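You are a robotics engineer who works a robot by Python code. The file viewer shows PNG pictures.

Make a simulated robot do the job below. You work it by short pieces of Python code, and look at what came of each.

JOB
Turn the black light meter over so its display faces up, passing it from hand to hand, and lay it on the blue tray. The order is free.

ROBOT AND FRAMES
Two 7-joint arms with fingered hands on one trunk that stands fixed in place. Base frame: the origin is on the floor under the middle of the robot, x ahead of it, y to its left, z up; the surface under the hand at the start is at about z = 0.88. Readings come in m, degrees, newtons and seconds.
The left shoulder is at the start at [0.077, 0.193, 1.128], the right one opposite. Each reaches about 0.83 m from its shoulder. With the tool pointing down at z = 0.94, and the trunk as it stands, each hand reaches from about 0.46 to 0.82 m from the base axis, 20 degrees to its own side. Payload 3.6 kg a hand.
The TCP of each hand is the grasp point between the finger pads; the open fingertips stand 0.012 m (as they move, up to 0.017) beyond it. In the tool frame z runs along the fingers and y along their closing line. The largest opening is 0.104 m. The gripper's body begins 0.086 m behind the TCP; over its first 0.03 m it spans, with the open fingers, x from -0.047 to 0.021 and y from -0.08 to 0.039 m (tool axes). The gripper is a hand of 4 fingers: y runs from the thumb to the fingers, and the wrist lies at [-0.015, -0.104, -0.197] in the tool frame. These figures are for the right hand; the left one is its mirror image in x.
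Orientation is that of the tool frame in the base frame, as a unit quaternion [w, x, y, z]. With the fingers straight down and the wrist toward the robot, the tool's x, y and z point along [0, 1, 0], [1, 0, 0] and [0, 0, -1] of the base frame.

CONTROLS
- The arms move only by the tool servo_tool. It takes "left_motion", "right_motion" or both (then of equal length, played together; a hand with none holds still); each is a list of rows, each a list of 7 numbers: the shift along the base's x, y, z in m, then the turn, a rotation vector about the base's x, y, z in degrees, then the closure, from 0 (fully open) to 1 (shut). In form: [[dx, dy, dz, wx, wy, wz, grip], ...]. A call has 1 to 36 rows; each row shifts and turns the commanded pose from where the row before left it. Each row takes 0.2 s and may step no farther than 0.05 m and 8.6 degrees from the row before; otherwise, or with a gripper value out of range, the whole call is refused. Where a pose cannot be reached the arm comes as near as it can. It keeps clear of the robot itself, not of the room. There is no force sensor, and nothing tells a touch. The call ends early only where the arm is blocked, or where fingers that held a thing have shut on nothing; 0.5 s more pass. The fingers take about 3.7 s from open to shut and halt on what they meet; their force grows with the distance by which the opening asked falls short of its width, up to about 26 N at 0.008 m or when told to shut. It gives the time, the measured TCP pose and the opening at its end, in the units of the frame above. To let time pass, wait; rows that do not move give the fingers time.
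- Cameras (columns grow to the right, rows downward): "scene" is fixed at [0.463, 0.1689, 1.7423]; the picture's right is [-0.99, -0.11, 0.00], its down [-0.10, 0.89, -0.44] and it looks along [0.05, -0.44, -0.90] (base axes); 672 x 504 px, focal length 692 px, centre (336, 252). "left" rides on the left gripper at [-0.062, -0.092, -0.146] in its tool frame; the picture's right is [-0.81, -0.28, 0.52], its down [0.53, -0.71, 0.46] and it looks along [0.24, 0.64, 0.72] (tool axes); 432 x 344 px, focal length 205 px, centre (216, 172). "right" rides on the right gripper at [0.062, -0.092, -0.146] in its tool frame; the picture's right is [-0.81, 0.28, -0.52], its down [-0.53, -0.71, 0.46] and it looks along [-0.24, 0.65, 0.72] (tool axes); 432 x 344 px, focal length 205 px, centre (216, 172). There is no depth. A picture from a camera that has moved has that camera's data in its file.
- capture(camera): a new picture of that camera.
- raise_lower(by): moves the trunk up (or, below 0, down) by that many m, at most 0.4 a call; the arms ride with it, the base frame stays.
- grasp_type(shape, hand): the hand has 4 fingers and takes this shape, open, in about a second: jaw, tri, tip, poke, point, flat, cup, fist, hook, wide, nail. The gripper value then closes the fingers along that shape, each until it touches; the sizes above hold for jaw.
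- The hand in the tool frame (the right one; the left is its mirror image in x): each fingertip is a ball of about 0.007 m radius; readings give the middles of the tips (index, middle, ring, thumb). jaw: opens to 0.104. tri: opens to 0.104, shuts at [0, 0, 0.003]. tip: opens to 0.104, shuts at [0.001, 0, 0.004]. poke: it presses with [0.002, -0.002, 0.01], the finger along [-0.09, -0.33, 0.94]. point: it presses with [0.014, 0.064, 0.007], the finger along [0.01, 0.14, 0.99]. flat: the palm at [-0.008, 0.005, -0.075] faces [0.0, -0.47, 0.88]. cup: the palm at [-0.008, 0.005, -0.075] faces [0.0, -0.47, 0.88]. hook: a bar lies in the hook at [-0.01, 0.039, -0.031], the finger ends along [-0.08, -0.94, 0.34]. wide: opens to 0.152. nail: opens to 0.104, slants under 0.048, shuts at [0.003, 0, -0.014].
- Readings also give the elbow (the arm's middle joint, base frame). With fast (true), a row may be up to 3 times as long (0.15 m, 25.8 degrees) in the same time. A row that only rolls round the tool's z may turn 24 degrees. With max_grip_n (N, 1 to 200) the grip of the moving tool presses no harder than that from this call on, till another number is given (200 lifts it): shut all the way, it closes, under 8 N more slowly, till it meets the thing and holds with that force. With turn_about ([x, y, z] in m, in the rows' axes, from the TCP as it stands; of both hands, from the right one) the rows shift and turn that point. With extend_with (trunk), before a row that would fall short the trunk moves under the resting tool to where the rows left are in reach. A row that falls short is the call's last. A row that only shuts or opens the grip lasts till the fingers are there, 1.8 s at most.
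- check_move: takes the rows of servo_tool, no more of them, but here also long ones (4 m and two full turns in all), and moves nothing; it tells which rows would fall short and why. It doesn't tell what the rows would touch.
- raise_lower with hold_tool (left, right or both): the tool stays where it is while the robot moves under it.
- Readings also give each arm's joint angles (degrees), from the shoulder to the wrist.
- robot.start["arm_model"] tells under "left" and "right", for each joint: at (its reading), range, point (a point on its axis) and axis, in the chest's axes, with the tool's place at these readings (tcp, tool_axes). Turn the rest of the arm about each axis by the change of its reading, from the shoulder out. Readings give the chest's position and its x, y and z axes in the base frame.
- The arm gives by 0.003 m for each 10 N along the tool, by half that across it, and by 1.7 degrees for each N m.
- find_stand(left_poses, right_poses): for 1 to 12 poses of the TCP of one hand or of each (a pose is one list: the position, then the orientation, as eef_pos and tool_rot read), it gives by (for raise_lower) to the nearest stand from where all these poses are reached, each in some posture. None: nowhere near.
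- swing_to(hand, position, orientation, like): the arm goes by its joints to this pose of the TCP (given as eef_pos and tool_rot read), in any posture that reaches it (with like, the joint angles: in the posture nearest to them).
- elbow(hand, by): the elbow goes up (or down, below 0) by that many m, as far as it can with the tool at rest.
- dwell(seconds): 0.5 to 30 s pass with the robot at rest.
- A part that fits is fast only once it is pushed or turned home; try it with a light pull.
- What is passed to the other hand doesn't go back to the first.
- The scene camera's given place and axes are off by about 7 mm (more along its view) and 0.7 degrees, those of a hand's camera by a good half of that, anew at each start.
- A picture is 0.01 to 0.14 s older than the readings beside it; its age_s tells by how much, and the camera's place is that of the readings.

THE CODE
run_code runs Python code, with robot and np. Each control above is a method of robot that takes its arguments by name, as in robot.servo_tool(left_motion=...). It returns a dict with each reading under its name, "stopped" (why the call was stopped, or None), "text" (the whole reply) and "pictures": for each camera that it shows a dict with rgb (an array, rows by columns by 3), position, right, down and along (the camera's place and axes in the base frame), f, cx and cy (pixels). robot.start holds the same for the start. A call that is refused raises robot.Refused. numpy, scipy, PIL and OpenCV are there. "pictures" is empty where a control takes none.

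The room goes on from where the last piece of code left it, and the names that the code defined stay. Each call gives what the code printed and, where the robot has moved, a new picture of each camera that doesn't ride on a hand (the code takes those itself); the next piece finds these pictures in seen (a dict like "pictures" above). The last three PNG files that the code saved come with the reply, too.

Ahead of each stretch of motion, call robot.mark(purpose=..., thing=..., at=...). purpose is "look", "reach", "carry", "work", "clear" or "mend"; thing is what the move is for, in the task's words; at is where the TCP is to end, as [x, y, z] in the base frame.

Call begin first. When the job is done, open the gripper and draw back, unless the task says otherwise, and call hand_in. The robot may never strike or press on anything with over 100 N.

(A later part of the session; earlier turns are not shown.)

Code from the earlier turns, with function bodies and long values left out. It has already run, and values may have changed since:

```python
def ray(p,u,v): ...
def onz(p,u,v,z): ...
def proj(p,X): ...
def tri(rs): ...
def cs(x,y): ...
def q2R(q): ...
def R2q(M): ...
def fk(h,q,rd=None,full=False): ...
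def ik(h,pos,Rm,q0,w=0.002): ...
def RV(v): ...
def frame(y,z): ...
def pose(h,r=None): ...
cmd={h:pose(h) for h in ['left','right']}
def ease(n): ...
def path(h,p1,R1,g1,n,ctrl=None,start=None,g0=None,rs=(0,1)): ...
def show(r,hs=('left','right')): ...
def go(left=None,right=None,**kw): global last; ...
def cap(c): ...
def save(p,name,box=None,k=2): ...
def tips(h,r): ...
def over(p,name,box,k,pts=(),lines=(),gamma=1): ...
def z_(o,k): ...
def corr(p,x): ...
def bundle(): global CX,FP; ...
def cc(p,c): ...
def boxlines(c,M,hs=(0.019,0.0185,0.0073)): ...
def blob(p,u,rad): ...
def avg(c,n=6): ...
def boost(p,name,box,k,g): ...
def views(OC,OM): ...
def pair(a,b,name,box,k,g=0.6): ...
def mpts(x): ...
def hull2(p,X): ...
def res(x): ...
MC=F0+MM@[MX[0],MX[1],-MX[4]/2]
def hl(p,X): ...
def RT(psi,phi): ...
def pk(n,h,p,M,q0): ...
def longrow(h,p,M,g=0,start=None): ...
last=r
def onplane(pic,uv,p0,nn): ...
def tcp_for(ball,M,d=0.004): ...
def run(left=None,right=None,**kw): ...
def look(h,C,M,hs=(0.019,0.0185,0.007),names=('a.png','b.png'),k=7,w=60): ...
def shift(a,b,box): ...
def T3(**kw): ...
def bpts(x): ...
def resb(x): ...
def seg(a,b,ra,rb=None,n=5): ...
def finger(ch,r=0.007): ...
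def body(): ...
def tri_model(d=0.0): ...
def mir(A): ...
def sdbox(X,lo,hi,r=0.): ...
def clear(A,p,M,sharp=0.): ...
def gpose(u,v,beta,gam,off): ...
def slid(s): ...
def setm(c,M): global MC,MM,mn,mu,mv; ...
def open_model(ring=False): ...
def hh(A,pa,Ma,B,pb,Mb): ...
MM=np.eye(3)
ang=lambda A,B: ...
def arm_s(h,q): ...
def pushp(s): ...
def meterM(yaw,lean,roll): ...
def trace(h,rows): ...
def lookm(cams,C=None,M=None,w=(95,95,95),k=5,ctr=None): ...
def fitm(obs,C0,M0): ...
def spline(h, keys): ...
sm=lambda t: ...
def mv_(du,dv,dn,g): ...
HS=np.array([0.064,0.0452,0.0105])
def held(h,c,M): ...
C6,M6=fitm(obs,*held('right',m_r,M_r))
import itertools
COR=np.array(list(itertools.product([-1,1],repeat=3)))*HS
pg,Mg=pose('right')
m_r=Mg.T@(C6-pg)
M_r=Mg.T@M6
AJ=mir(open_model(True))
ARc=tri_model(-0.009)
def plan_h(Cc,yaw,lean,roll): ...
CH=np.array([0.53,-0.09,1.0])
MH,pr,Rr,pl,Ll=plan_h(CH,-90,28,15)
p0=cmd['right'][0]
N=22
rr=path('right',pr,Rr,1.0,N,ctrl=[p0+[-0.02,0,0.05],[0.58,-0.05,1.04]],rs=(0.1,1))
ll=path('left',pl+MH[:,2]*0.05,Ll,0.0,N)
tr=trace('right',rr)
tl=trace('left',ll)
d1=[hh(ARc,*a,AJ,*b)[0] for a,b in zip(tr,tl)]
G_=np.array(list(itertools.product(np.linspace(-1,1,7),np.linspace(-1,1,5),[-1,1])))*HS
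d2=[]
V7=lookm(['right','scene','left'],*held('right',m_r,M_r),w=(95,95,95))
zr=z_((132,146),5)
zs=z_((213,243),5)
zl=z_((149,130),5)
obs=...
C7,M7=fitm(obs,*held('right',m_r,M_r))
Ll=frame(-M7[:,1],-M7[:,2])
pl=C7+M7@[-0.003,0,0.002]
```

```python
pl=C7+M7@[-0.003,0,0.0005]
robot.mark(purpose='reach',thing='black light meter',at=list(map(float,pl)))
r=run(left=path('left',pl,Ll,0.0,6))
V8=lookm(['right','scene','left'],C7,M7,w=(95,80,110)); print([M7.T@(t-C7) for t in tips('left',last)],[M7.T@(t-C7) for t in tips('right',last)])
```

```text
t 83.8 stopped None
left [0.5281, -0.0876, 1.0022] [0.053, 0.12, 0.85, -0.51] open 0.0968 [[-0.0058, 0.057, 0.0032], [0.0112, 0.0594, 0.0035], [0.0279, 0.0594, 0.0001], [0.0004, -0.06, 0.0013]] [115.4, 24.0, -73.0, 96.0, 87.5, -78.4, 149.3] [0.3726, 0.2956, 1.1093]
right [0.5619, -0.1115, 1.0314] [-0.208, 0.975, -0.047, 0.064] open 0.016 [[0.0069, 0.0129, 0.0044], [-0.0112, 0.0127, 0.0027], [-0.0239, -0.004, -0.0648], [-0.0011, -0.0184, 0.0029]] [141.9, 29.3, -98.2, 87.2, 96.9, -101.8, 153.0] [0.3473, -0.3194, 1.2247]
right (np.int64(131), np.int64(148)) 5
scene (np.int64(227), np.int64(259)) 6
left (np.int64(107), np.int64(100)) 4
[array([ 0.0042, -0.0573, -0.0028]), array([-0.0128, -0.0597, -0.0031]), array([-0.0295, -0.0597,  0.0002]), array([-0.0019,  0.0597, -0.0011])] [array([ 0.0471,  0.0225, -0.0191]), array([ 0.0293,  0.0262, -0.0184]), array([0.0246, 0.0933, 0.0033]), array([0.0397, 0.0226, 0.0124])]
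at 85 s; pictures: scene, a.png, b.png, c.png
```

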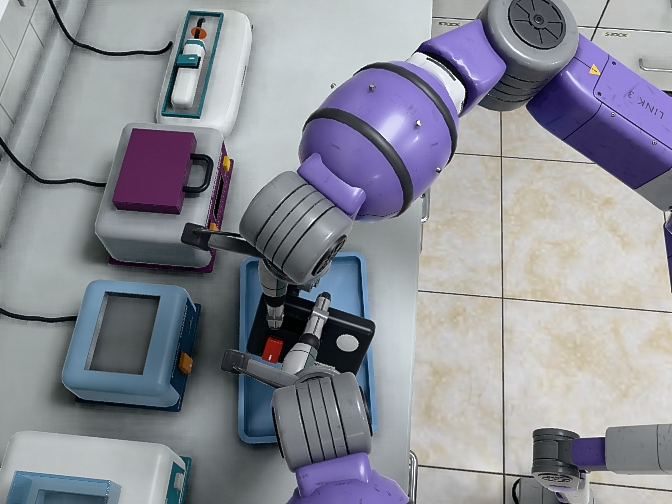

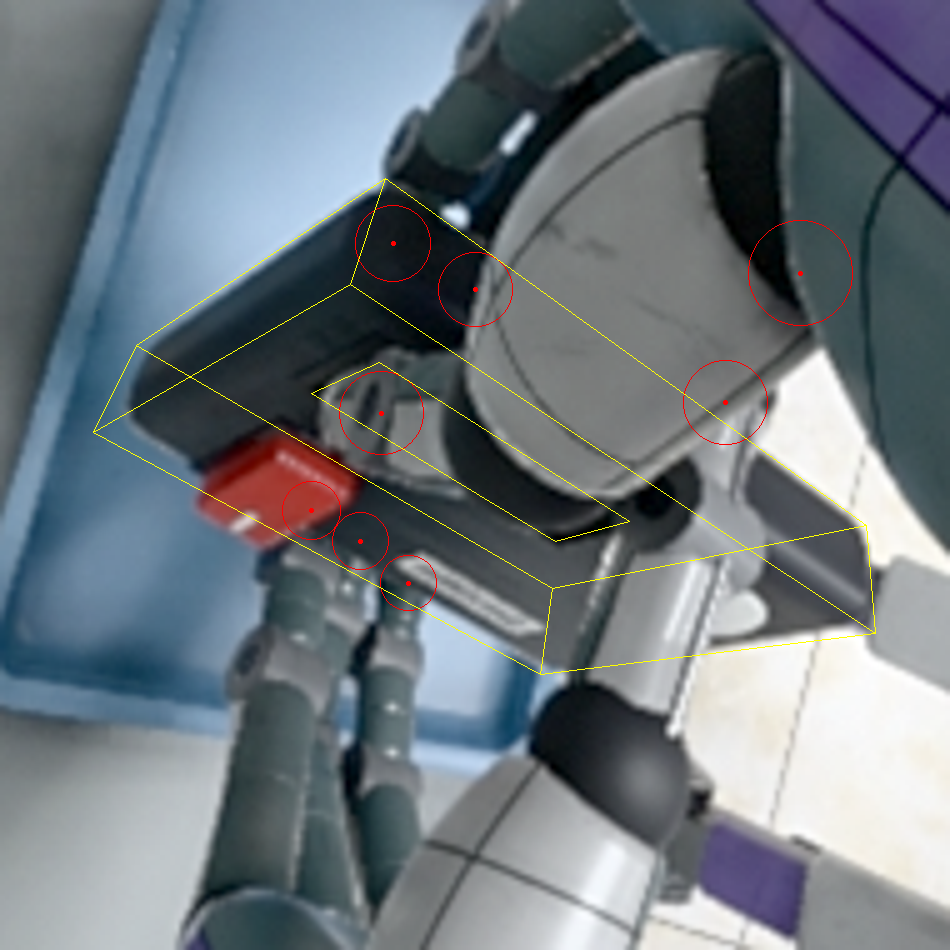

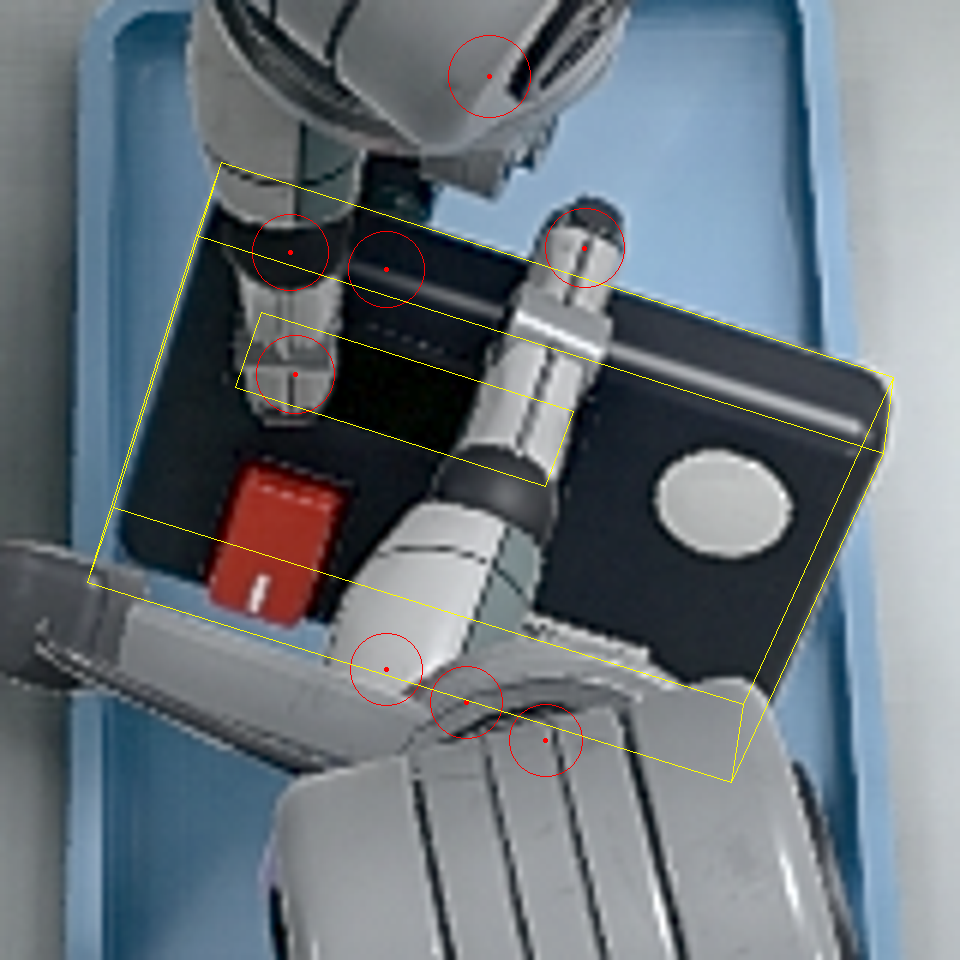

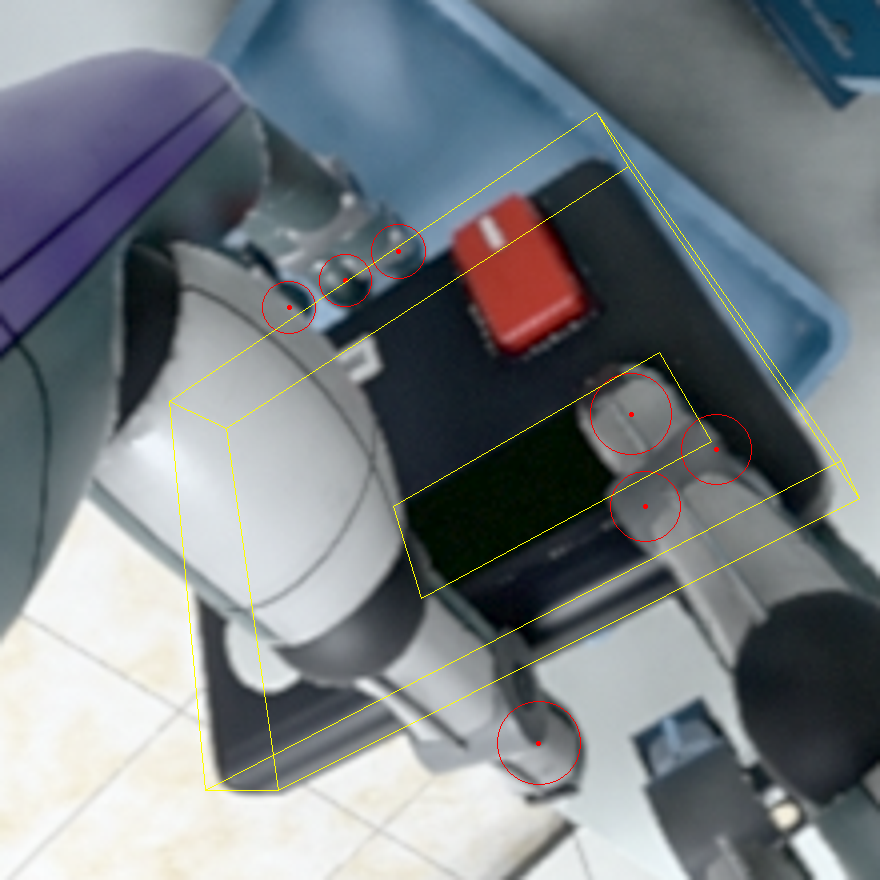

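```python
r=go(left=[[0,0,0,0,0,0,1.0]],max_grip_n=22)
V9=lookm(['right','scene','left'],C7,M7,w=(95,80,110)); print([M7.T@(t-C7) for t in tips('left',last)],[M7.T@(t-C7) for t in tips('right',last)])
```

```text
t 88.3 stopped None
left [0.5281, -0.0872, 1.0024] [0.053, 0.12, 0.85, -0.51] open 0.0885 [[-0.0071, 0.0517, 0.0046], [0.0119, 0.0476, 0.0041], [0.0284, 0.0468, 0.0002], [-0.0008, -0.0529, 0.0028]] [115.4, 24.1, -73.0, 96.2, 87.4, -78.4, 149.5] [0.3741, 0.2956, 1.1083]
right [0.561, -0.1124, 1.0319] [-0.207, 0.975, -0.047, 0.063] open 0.016 [[0.0069, 0.0129, 0.0044], [-0.0112, 0.0127, 0.0027], [-0.0239, -0.004, -0.0648], [-0.0011, -0.0184, 0.0029]] [141.9, 29.3, -98.2, 87.1, 96.9, -101.9, 153.0] [0.3473, -0.3194, 1.2247]
right (np.int64(131), np.int64(149)) 5
scene (np.int64(227), np.int64(259)) 6
left (np.int64(107), np.int64(100)) 4
[array([ 0.0055, -0.052 , -0.0038]), array([-0.0135, -0.0479, -0.0033]), array([-0.03  , -0.0471,  0.0006]), array([-0.0007,  0.0526, -0.0022])] [array([ 0.0465,  0.0235, -0.0197]), array([ 0.0287,  0.0273, -0.019 ]), array([0.0241, 0.0943, 0.0029]), array([0.0391, 0.0236, 0.0118])]
at 88 s; pictures: scene, a.png, b.png, c.png
```

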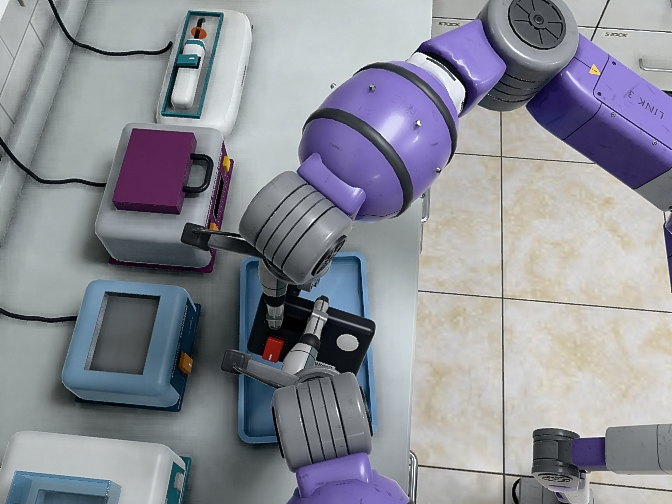

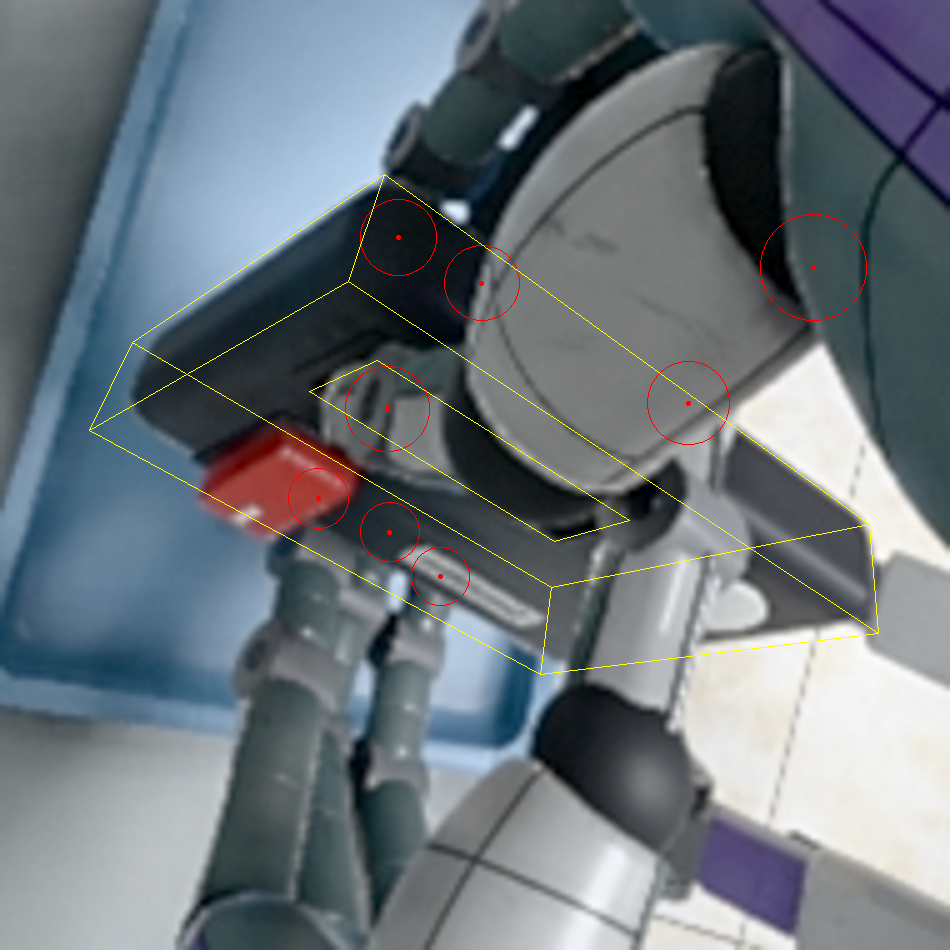

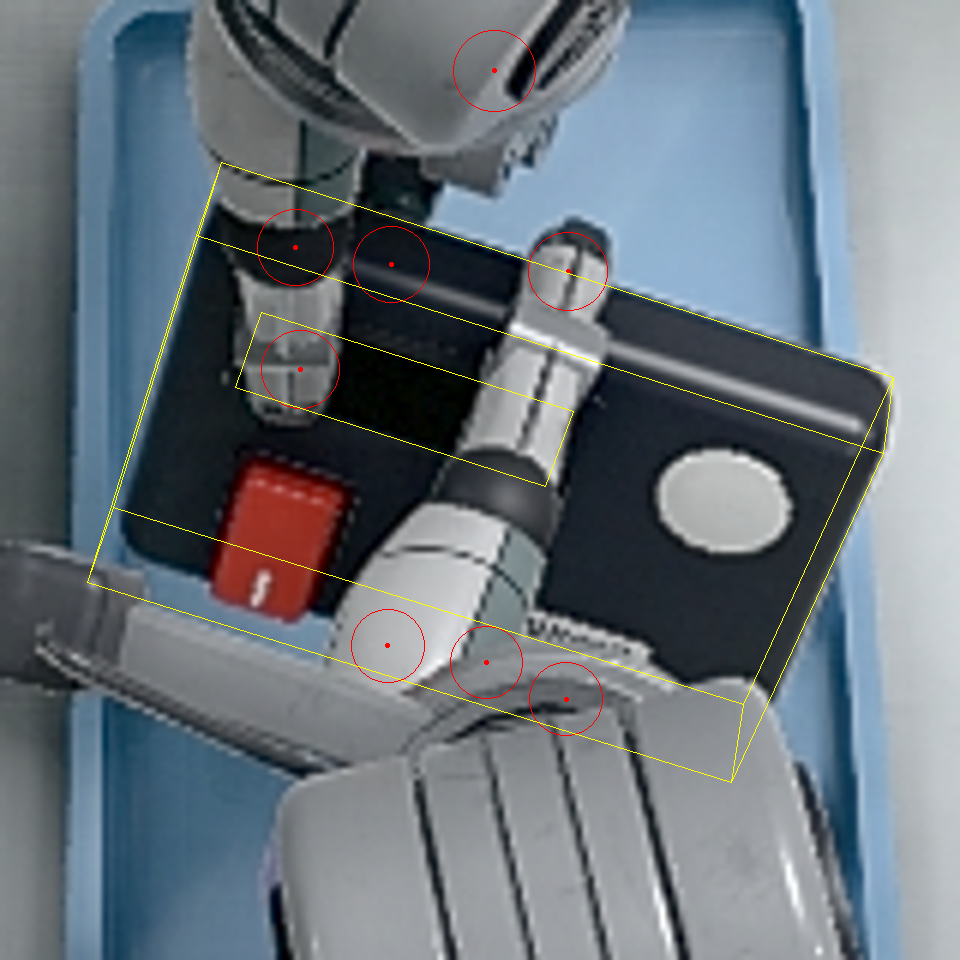

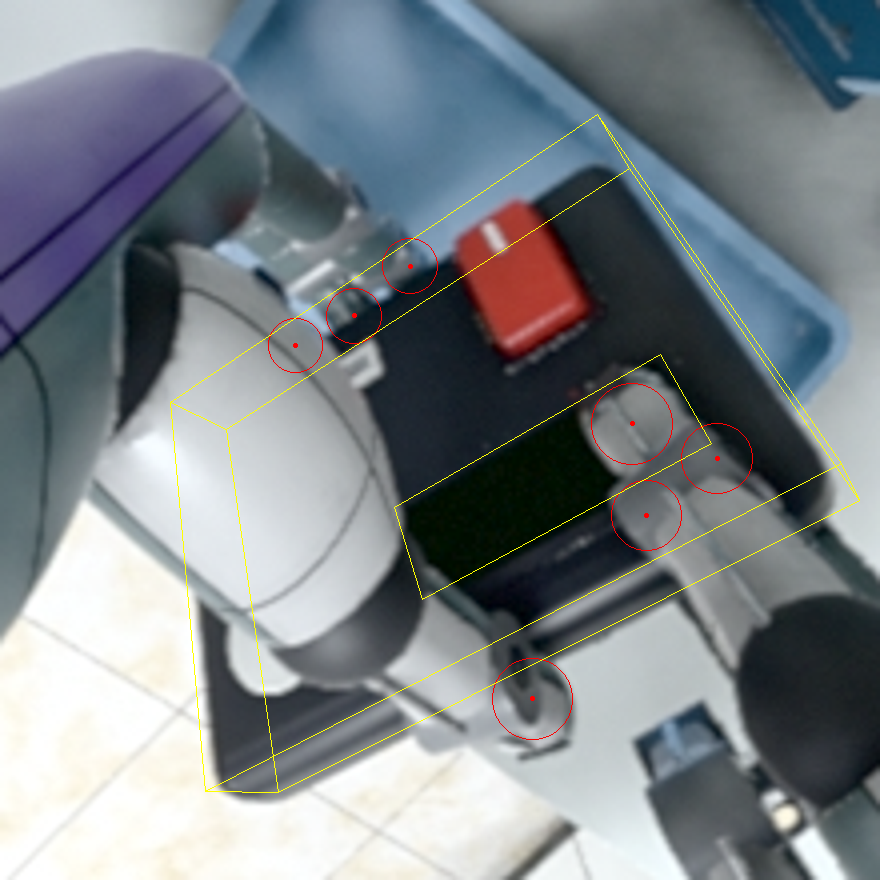

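```python
over(V9['right'],'a.png',(150,200,310,300),8,gamma=0.55)
over(V9['left'],'b.png',(150,125,280,255),8,gamma=0.55)
over(V9['scene'],'c.png',(240,285,385,390),8,gamma=0.55)
```

```text
at 88 s; pictures: a.png, b.png, c.png
```

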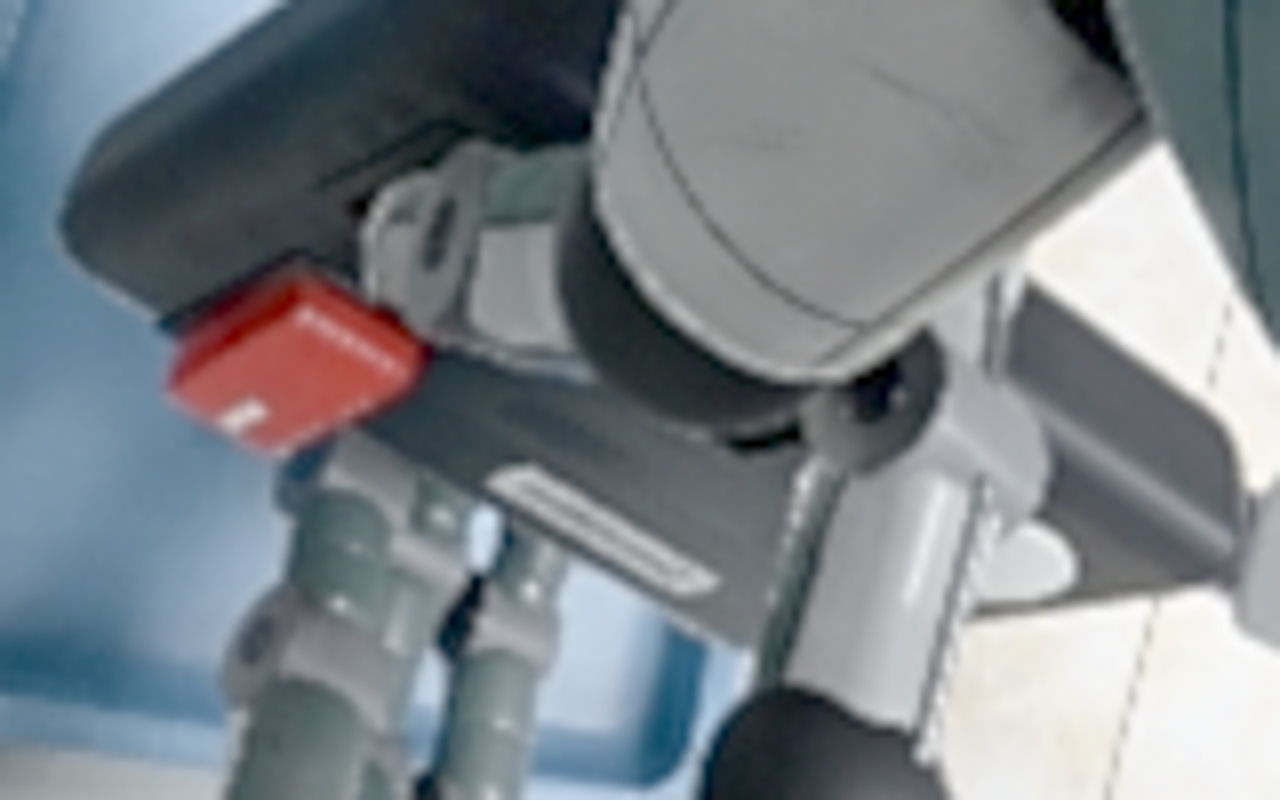

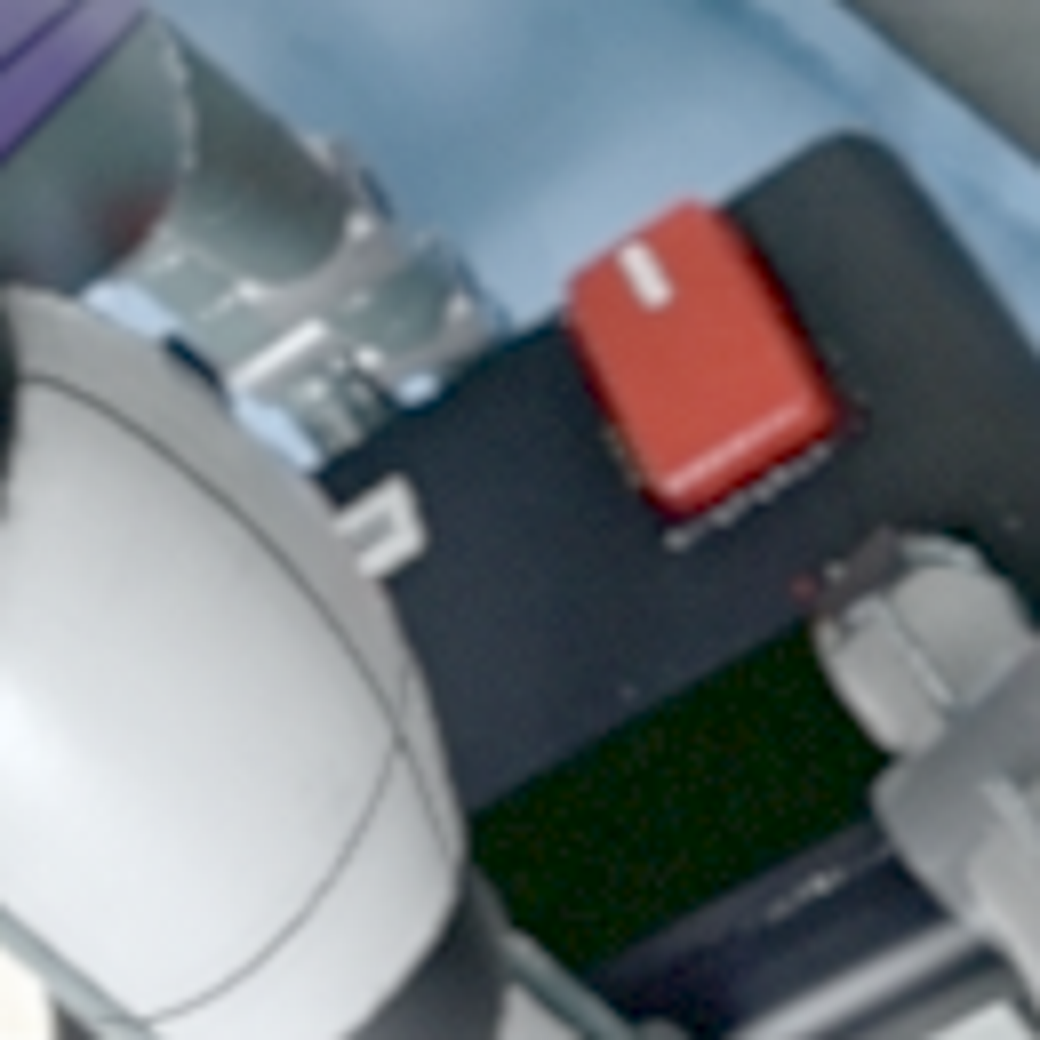

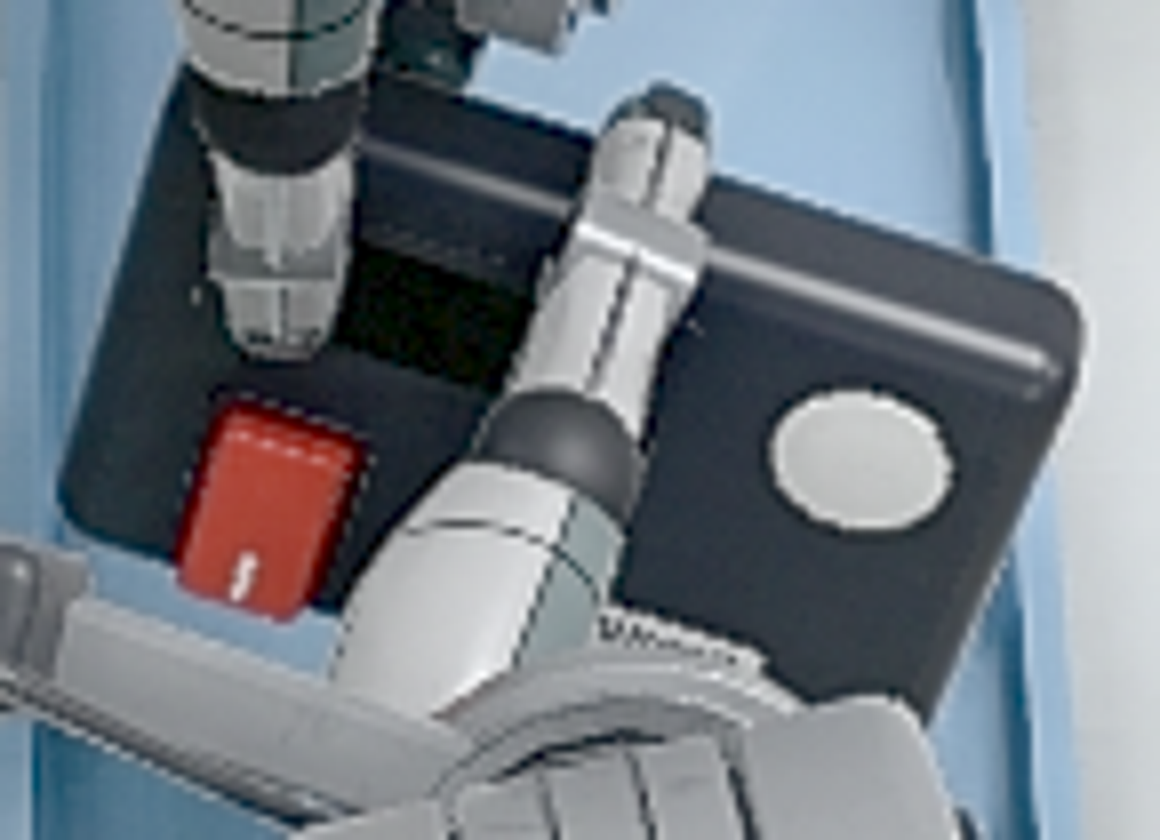

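```python
zr=z_((150,200),8); zl=z_((150,125),8); zs=z_((240,285),8)
oR=(cc(V9['right'],'right'),1,dict(l_tl=zr(524,461),l_tr=zr(727,582),l_br=zr(684,597),l_bl=zr(484,484),rsw=zr(241,416),d_br=zr(750,453),d_bl=zr(345,208)))
oS=(cc(V9['scene'],'scene'),1.5,dict(disc=zs(861,461),l_tr=zs(768,657),rsw=zs(243,576)))
oL=(cc(V9['left'],'left'),1,dict(rsw=zl(644,275),l_tl=zl(430,546),l_bl=zl(401,473)))
for ob in ([oR,oS,oL],[oR,oS],[oR,oL]):
    C9,M9=fitm(ob,C7,M7); print([M9.T@(t-C9) for t in tips('left',last)],[M9.T@(t-C9) for t in tips('right',last)]); print(M9.T@pose('left')[1])
C9,M9=fitm([oR,oS,oL],C7,M7)
```

```text
fit [-0.0019 -0.001  -0.0002 -0.5951  2.0898 -0.6912] rms 0.59
[array([ 0.0087, -0.0527, -0.0016]), array([-0.0105, -0.0491, -0.0017]), array([-0.0271, -0.0486,  0.0018]), array([-0.0003,  0.0517, -0.002 ])] [array([ 0.048 ,  0.0237, -0.0179]), array([ 0.0301,  0.0269, -0.0177]), array([0.0232, 0.0942, 0.0028]), array([0.0399, 0.0241, 0.0134])]
[[-0.9993  0.0253  0.0259]
 [-0.0258 -0.9995 -0.0193]
 [-0.0254  0.02   -0.9995]]
fit [-0.0016 -0.0009 -0.0006 -0.2729  1.8226 -0.5033] rms 0.44
[array([ 0.0084, -0.0522, -0.0018]), array([-0.0107, -0.0485, -0.0018]), array([-0.0273, -0.0481,  0.0017]), array([-0.0004,  0.0522, -0.0016])] [array([ 0.0479,  0.0242, -0.0178]), array([ 0.03  ,  0.0275, -0.0175]), array([0.0233, 0.0946, 0.0035]), array([0.0398, 0.0244, 0.0135])]
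[[-0.9995  0.023   0.0223]
 [-0.0233 -0.9996 -0.0126]
 [-0.022   0.0131 -0.9997]]
fit [-0.0017 -0.0012  0.0001 -0.2317  2.113  -0.0695] rms 0.61
[array([ 0.0086, -0.0529, -0.0021]), array([-0.0105, -0.0494, -0.0019]), array([-0.0271, -0.0491,  0.0017]), array([-0.001 ,  0.0514, -0.0016])] [array([ 0.0474,  0.0238, -0.0181]), array([ 0.0295,  0.0269, -0.0177]), array([0.0224, 0.094 , 0.0034]), array([0.0395, 0.0239, 0.0133])]
[[-0.9993  0.0311  0.0183]
 [-0.0313 -0.9994 -0.011 ]
 [-0.018   0.0116 -0.9998]]
fit [-0.0019 -0.001  -0.0002 -0.5951  2.0898 -0.6912] rms 0.59
at 88 s; pictures: none, as the robot has not moved
```

```python
robot.mark(purpose='clear',thing='black light meter',at=[0.50,-0.33,1.08])
r=go(right=[[0,0,0,0,0,0,0.6]])
V10=lookm(['right','scene','left'],C9,M9,w=(95,80,110)); print([M9.T@(t-C9) for t in tips('left',last)],[M9.T@(t-C9) for t in tips('right',last)])
```

```text
t 90.0 stopped None
left [0.528, -0.0876, 1.002] [0.053, 0.121, 0.85, -0.51] open 0.0885 [[-0.0071, 0.0517, 0.0046], [0.0122, 0.0475, 0.0038], [0.0284, 0.0468, 0.0002], [-0.0012, -0.0524, 0.0031]] [115.3, 24.1, -73.0, 96.1, 87.5, -78.3, 149.3] [0.3733, 0.2947, 1.1092]
right [0.5611, -0.1122, 1.0319] [-0.208, 0.975, -0.047, 0.063] open 0.0425 [[0.0081, 0.0274, 0.0039], [-0.0091, 0.0276, 0.0034], [-0.0247, -0.0073, -0.0556], [-0.0007, -0.029, 0.004]] [141.9, 29.3, -98.1, 87.1, 97.0, -101.8, 152.9] [0.3473, -0.3194, 1.2247]
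right (np.int64(134), np.int64(149)) 5
scene (np.int64(229), np.int64(258)) 6
left (np.int64(106), np.int64(102)) 4
[array([ 0.0086, -0.0528, -0.0022]), array([-0.0108, -0.0491, -0.0019]), array([-0.0271, -0.0488,  0.0013]), array([-0.0001,  0.0511, -0.0029])] [array([ 0.0494,  0.0247, -0.0322]), array([ 0.0324,  0.0267, -0.0324]), array([0.0217, 0.0849, 0.0056]), array([0.0401, 0.0223, 0.0241])]
at 90 s; pictures: scene, a.png, b.png, c.png
```

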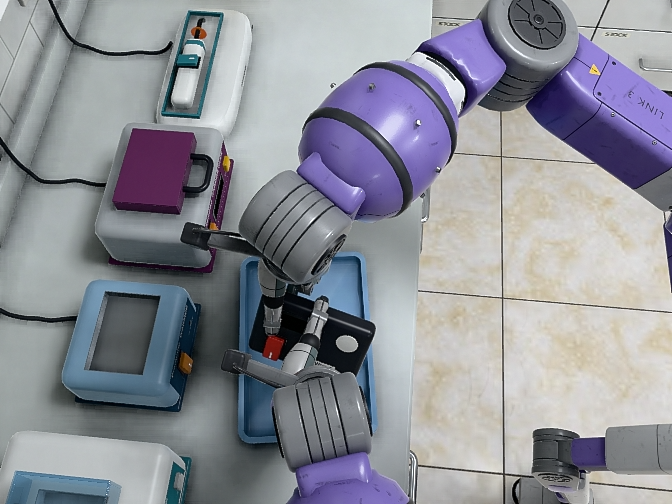

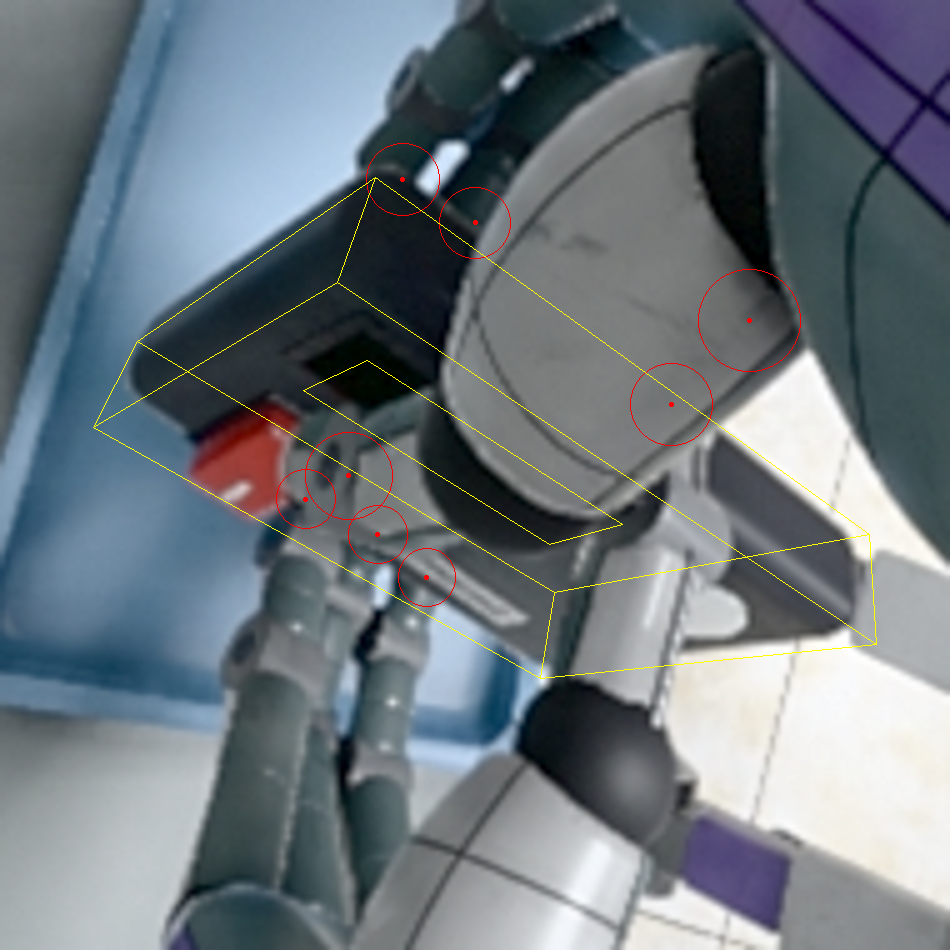

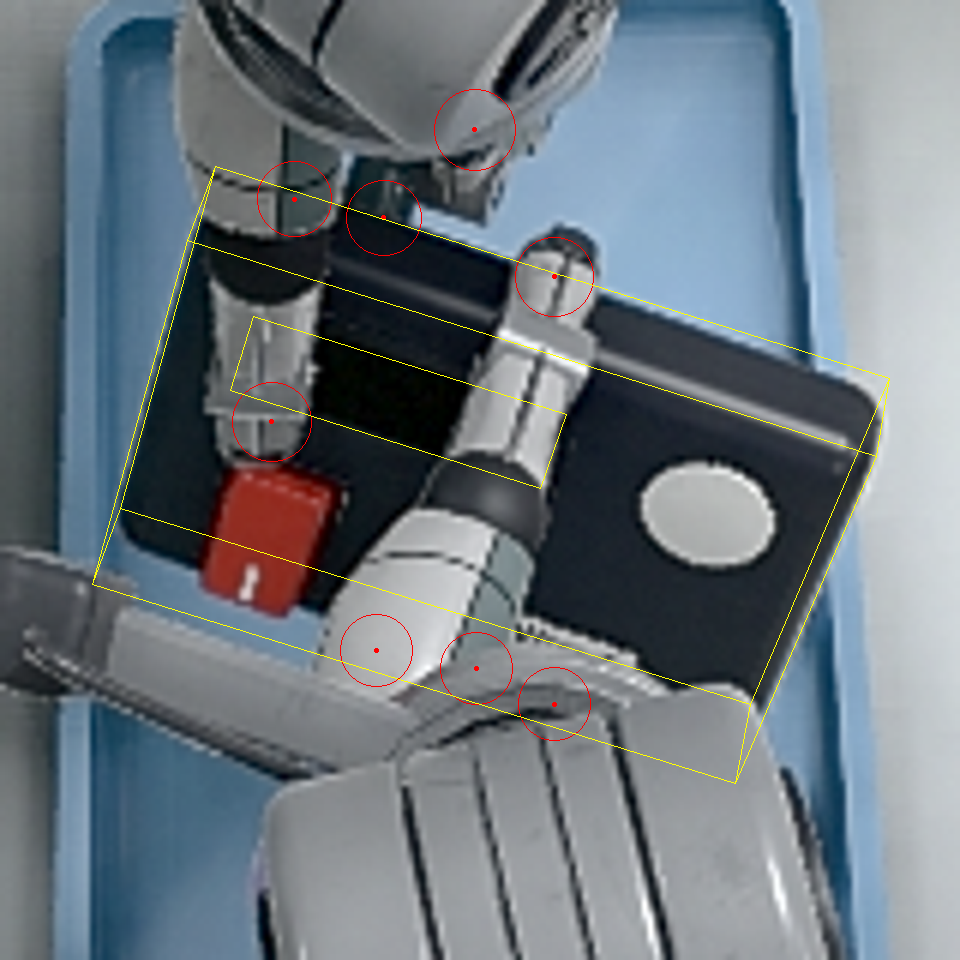

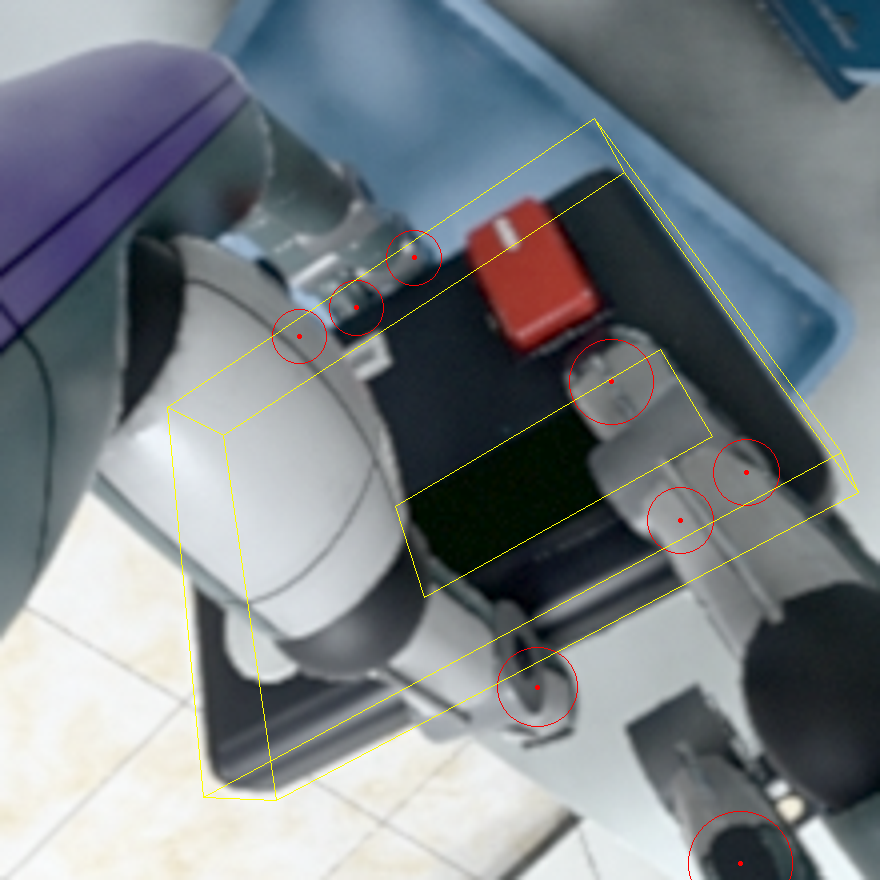

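```python
zr=z_((134,149),5); zs=z_((229,258),6); zl=z_((106,102),4)
obs=[(cc(V10['right'],'right'),1,dict(l_tr=zr(529,616),l_br=zr(503,626),rsw=zr(236,491),d_bl=zr(302,366),d_tl=zr(367,332))),
(cc(V10['scene'],'scene'),1.5,dict(disc=zs(708,514),l_tr=zs(638,660),rsw=zs(249,583))),
(cc(V10['left'],'left'),1,dict(rsw=zl(505,232),l_tl=zl(394,365),l_bl=zl(381,331)))]
C10,M10=fitm(obs,C9,M9)
pa,Ma=pose('left'); m_l=Ma.T@(C10-pa); M_l=Ma.T@M10; print(m_l,M_l)
MT=RV([0,0,8])@np.c_[[0,-1,0],[-1,0,0],[0,0,1.]]; CT=np.array([0.538,-0.105,0.885+0.012])
LT=MT@M_l.T; PT=CT-LT@m_l; print(PT,ang(LT,RT(8,0)),ang(LT,cmd['left'][1]))
p0,M0=cmd['right']; RE=np.array([0.49,-0.31,1.07]); REM=RT(-5,68); print(ang(REM,M0))
rr=path('right',RE,REM,0.0,20,ctrl=[p0+M10[:,1]*0.075,[0.52,-0.22,1.09]],rs=(0.16,1))
for i,x in enumerate(rr): x[6]=float(np.clip(0.6-0.06*(i-5),0,0.6))
rr+=[[0]*7 for _ in range(6)]
ll=[[0]*6+[1.] for _ in range(8)]+path('left',PT+[0,0,0.016],LT,1.0,18,ctrl=[[0.535,-0.10,0.99]],rs=(0,0.9))
d1=[hh(tri_model(0.003) if i<8 else open_model(),*a,AJ,*b)[0] for i,(a,b) in enumerate(zip(trace('right',rr),trace('left',ll)))]; print(np.array(d1))
d2=[];d3=[]
for (p,M),(p2,M2) in zip(trace('left',ll),trace('right',rr)):
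    d2.append((p+(m_l+G_@M_l.T)@M.T)[:,2].min()); A=tri_model(0.003)
    d3.append((sdbox((p2+A[:,:3]@M2.T-(p+M@m_l))@(M@M_l),-HS,HS,.002)-A[:,3]).min())
print(np.array(d2),np.array(d3))
assert min(d1)>5 and min(d3)>0.004
robot.mark(purpose='carry',thing='black light meter',at=list(map(float,PT)))
r=run(left=ll,right=rr)
V11=lookm(['right','scene','left'],*held('left',m_l,M_l),w=(68,80,110))
```

```text
fit [-0.0004 -0.0018 -0.0038 -0.3546  2.1716 -3.2524] rms 0.78
[0.0009 0.0011 0.0047] [[-0.9955 -0.0356 -0.0879]
 [ 0.0318 -0.9985  0.0441]
 [ 0.0894 -0.0411 -0.9952]]
[ 0.5368 -0.1056  0.9017] 5.967280591465247 87.77107485592573
95.16098154809993
[ 13.6  18.1  24.5  26.1  26.   29.   31.9  38.2  48.1  59.6  73.7  89.1
 105.2 121.5 137.8 153.7 159.8 152.6 144.2 135.6 123.1 114.2 108.8 108.1
 107.7 107.5]
[0.9453 0.9453 0.9453 0.9453 0.9453 0.9453 0.9453 0.9453 0.9433 0.9403
 0.9366 0.9323 0.9278 0.9234 0.9194 0.916  0.9135 0.9117 0.9107 0.9103
 0.9104 0.9108 0.9113 0.9077 0.9047 0.9025] [0.0079 0.0085 0.0098 0.0115 0.0173 0.0273 0.0394 0.0513 0.0632 0.0759
 0.0877 0.0959 0.1039 0.1122 0.121  0.1291 0.1375 0.1448 0.1527 0.1612
 0.1679 0.1752 0.1824 0.185  0.1869 0.1882]
t 95.9 stopped None
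left [0.5377, -0.104, 0.917] [0.046, 0.667, 0.744, -0.013] open 0.0883 [[-0.0057, 0.0509, 0.0051], [0.0112, 0.0468, 0.0041], [0.0284, 0.0468, 0.0002], [0.0, -0.0522, 0.0031]] [127.1, 6.3, -100.2, 96.6, 54.8, -81.8, 103.9] [0.3889, 0.1991, 1.1557]
right [0.4898, -0.3112, 1.0693] [-0.375, 0.612, 0.56, 0.413] open 0.0981 [[0.0094, 0.057, 0.0032], [-0.0091, 0.0587, 0.0042], [-0.0247, -0.0073, -0.0556], [0.0006, -0.0586, 0.0023]] [130.6, 95.1, -98.4, 104.1, 150.3, -40.6, 9.9] [0.0808, -0.5049, 1.1245]
right (np.int64(111), np.int64(185)) 7
scene (np.int64(225), np.int64(271)) 6
left (np.int64(108), np.int64(102)) 4
at 97 s; pictures: scene, a.png, b.png, c.png
```

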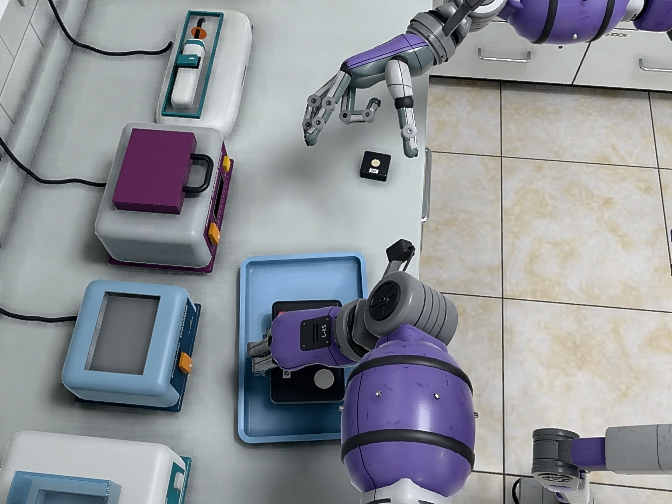

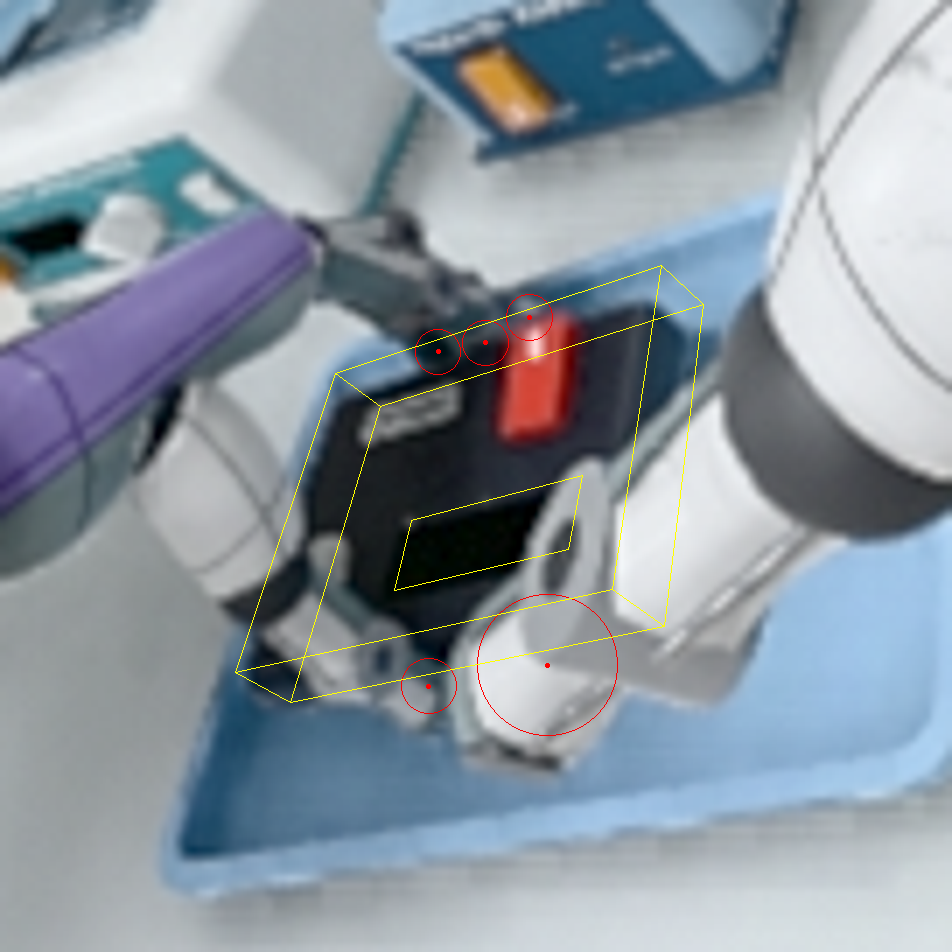

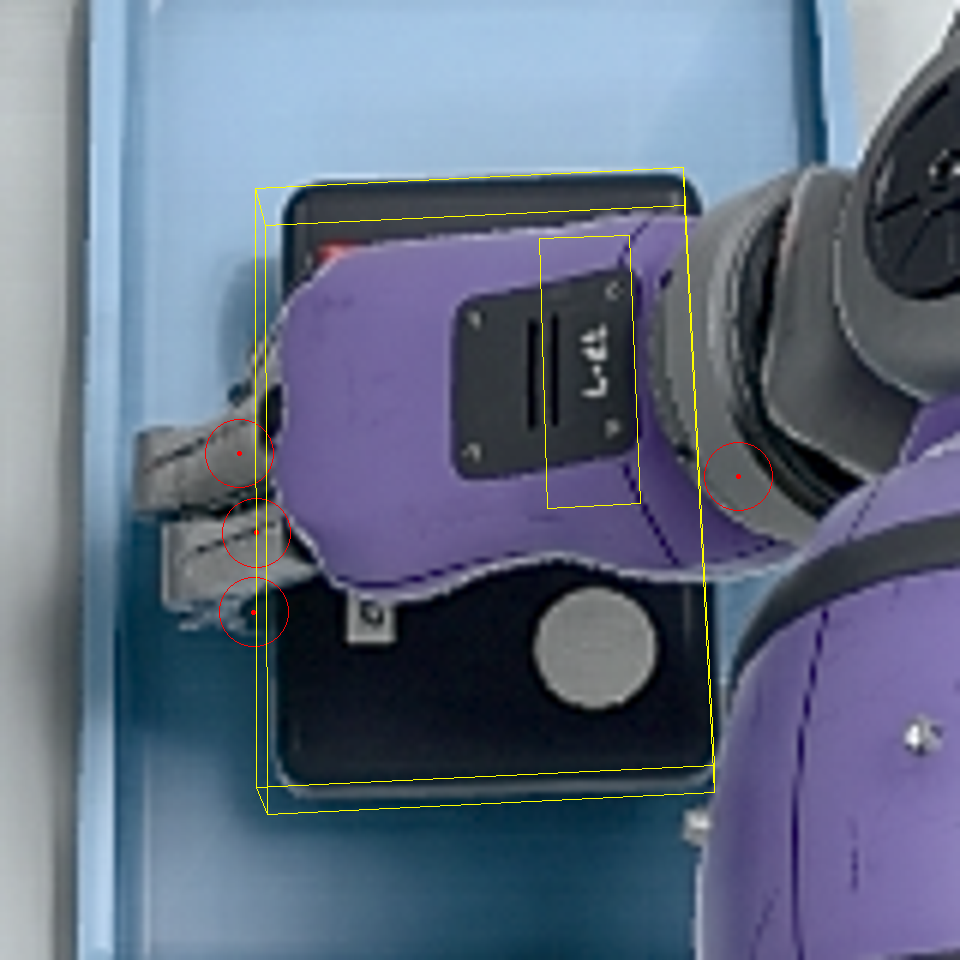

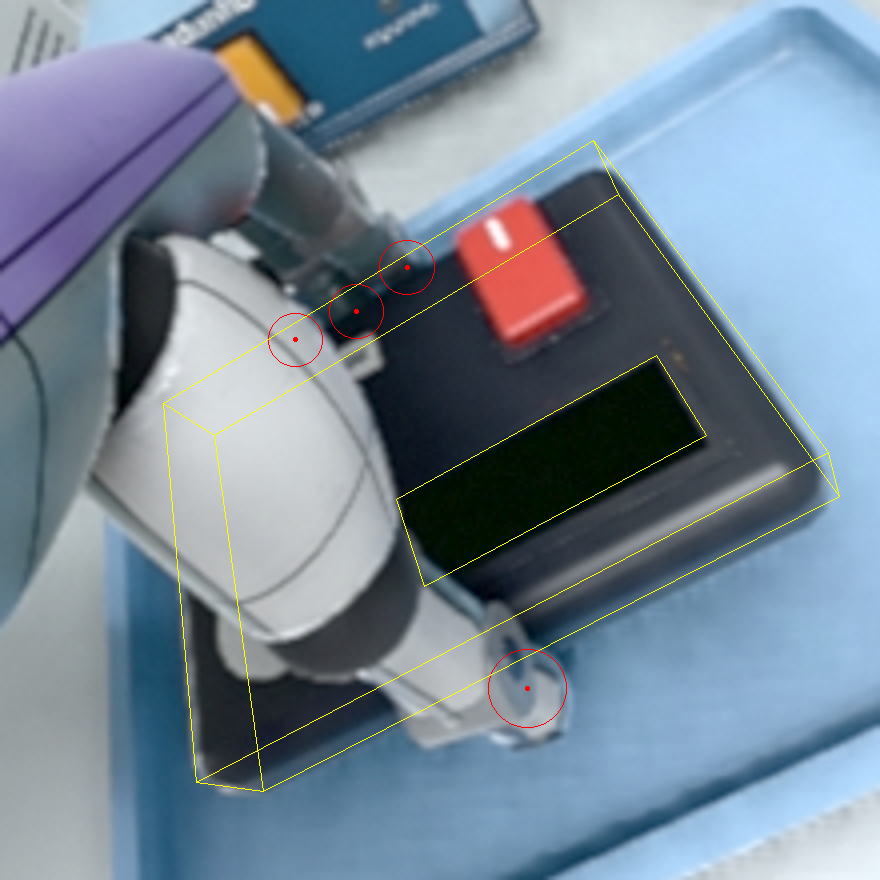

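```python
r=run(left=[[0,0,-0.004,0,0,0,1],[0,0,-0.006,0,0,0,1],[0,0,-0.004,0,0,0,1],[0,0,-0.0025,0,0,0,1]])
print(cmd['left'][0],tips('left',last))
Rz=cap('right');Lz=cap('left')
pair(V11['right'],Rz,'a.png',(120,205,240,320),6,0.8); pair(V11['left'],Lz,'b.png',(130,120,340,320),3,0.8)
```

```text
t 99.9 stopped None
left [0.5369, -0.1058, 0.9013] [0.046, 0.667, 0.744, -0.013] open 0.0883 [[-0.005, 0.0515, 0.0049], [0.0112, 0.0468, 0.0041], [0.0284, 0.0468, 0.0002], [0.0, -0.0522, 0.0031]] [126.3, 5.9, -102.0, 96.3, 53.7, -80.5, 105.1] [0.3909, 0.1956, 1.1534]
right [0.4898, -0.3113, 1.0694] [-0.375, 0.612, 0.56, 0.413] open 0.0981 [[0.0094, 0.057, 0.0032], [-0.0091, 0.0587, 0.0042], [-0.0247, -0.0073, -0.0556], [0.0006, -0.0586, 0.0023]] [130.7, 95.1, -98.2, 104.1, 150.1, -40.7, 10.2] [0.0808, -0.5058, 1.1211]
[ 0.5368 -0.1056  0.9012] [array([ 0.5888, -0.1055,  0.899 ]), array([ 0.5824, -0.0899,  0.8982]), array([ 0.5804, -0.0725,  0.9006]), array([ 0.4852, -0.1118,  0.896 ])]
at 100 s; pictures: scene, a.png, b.png
```

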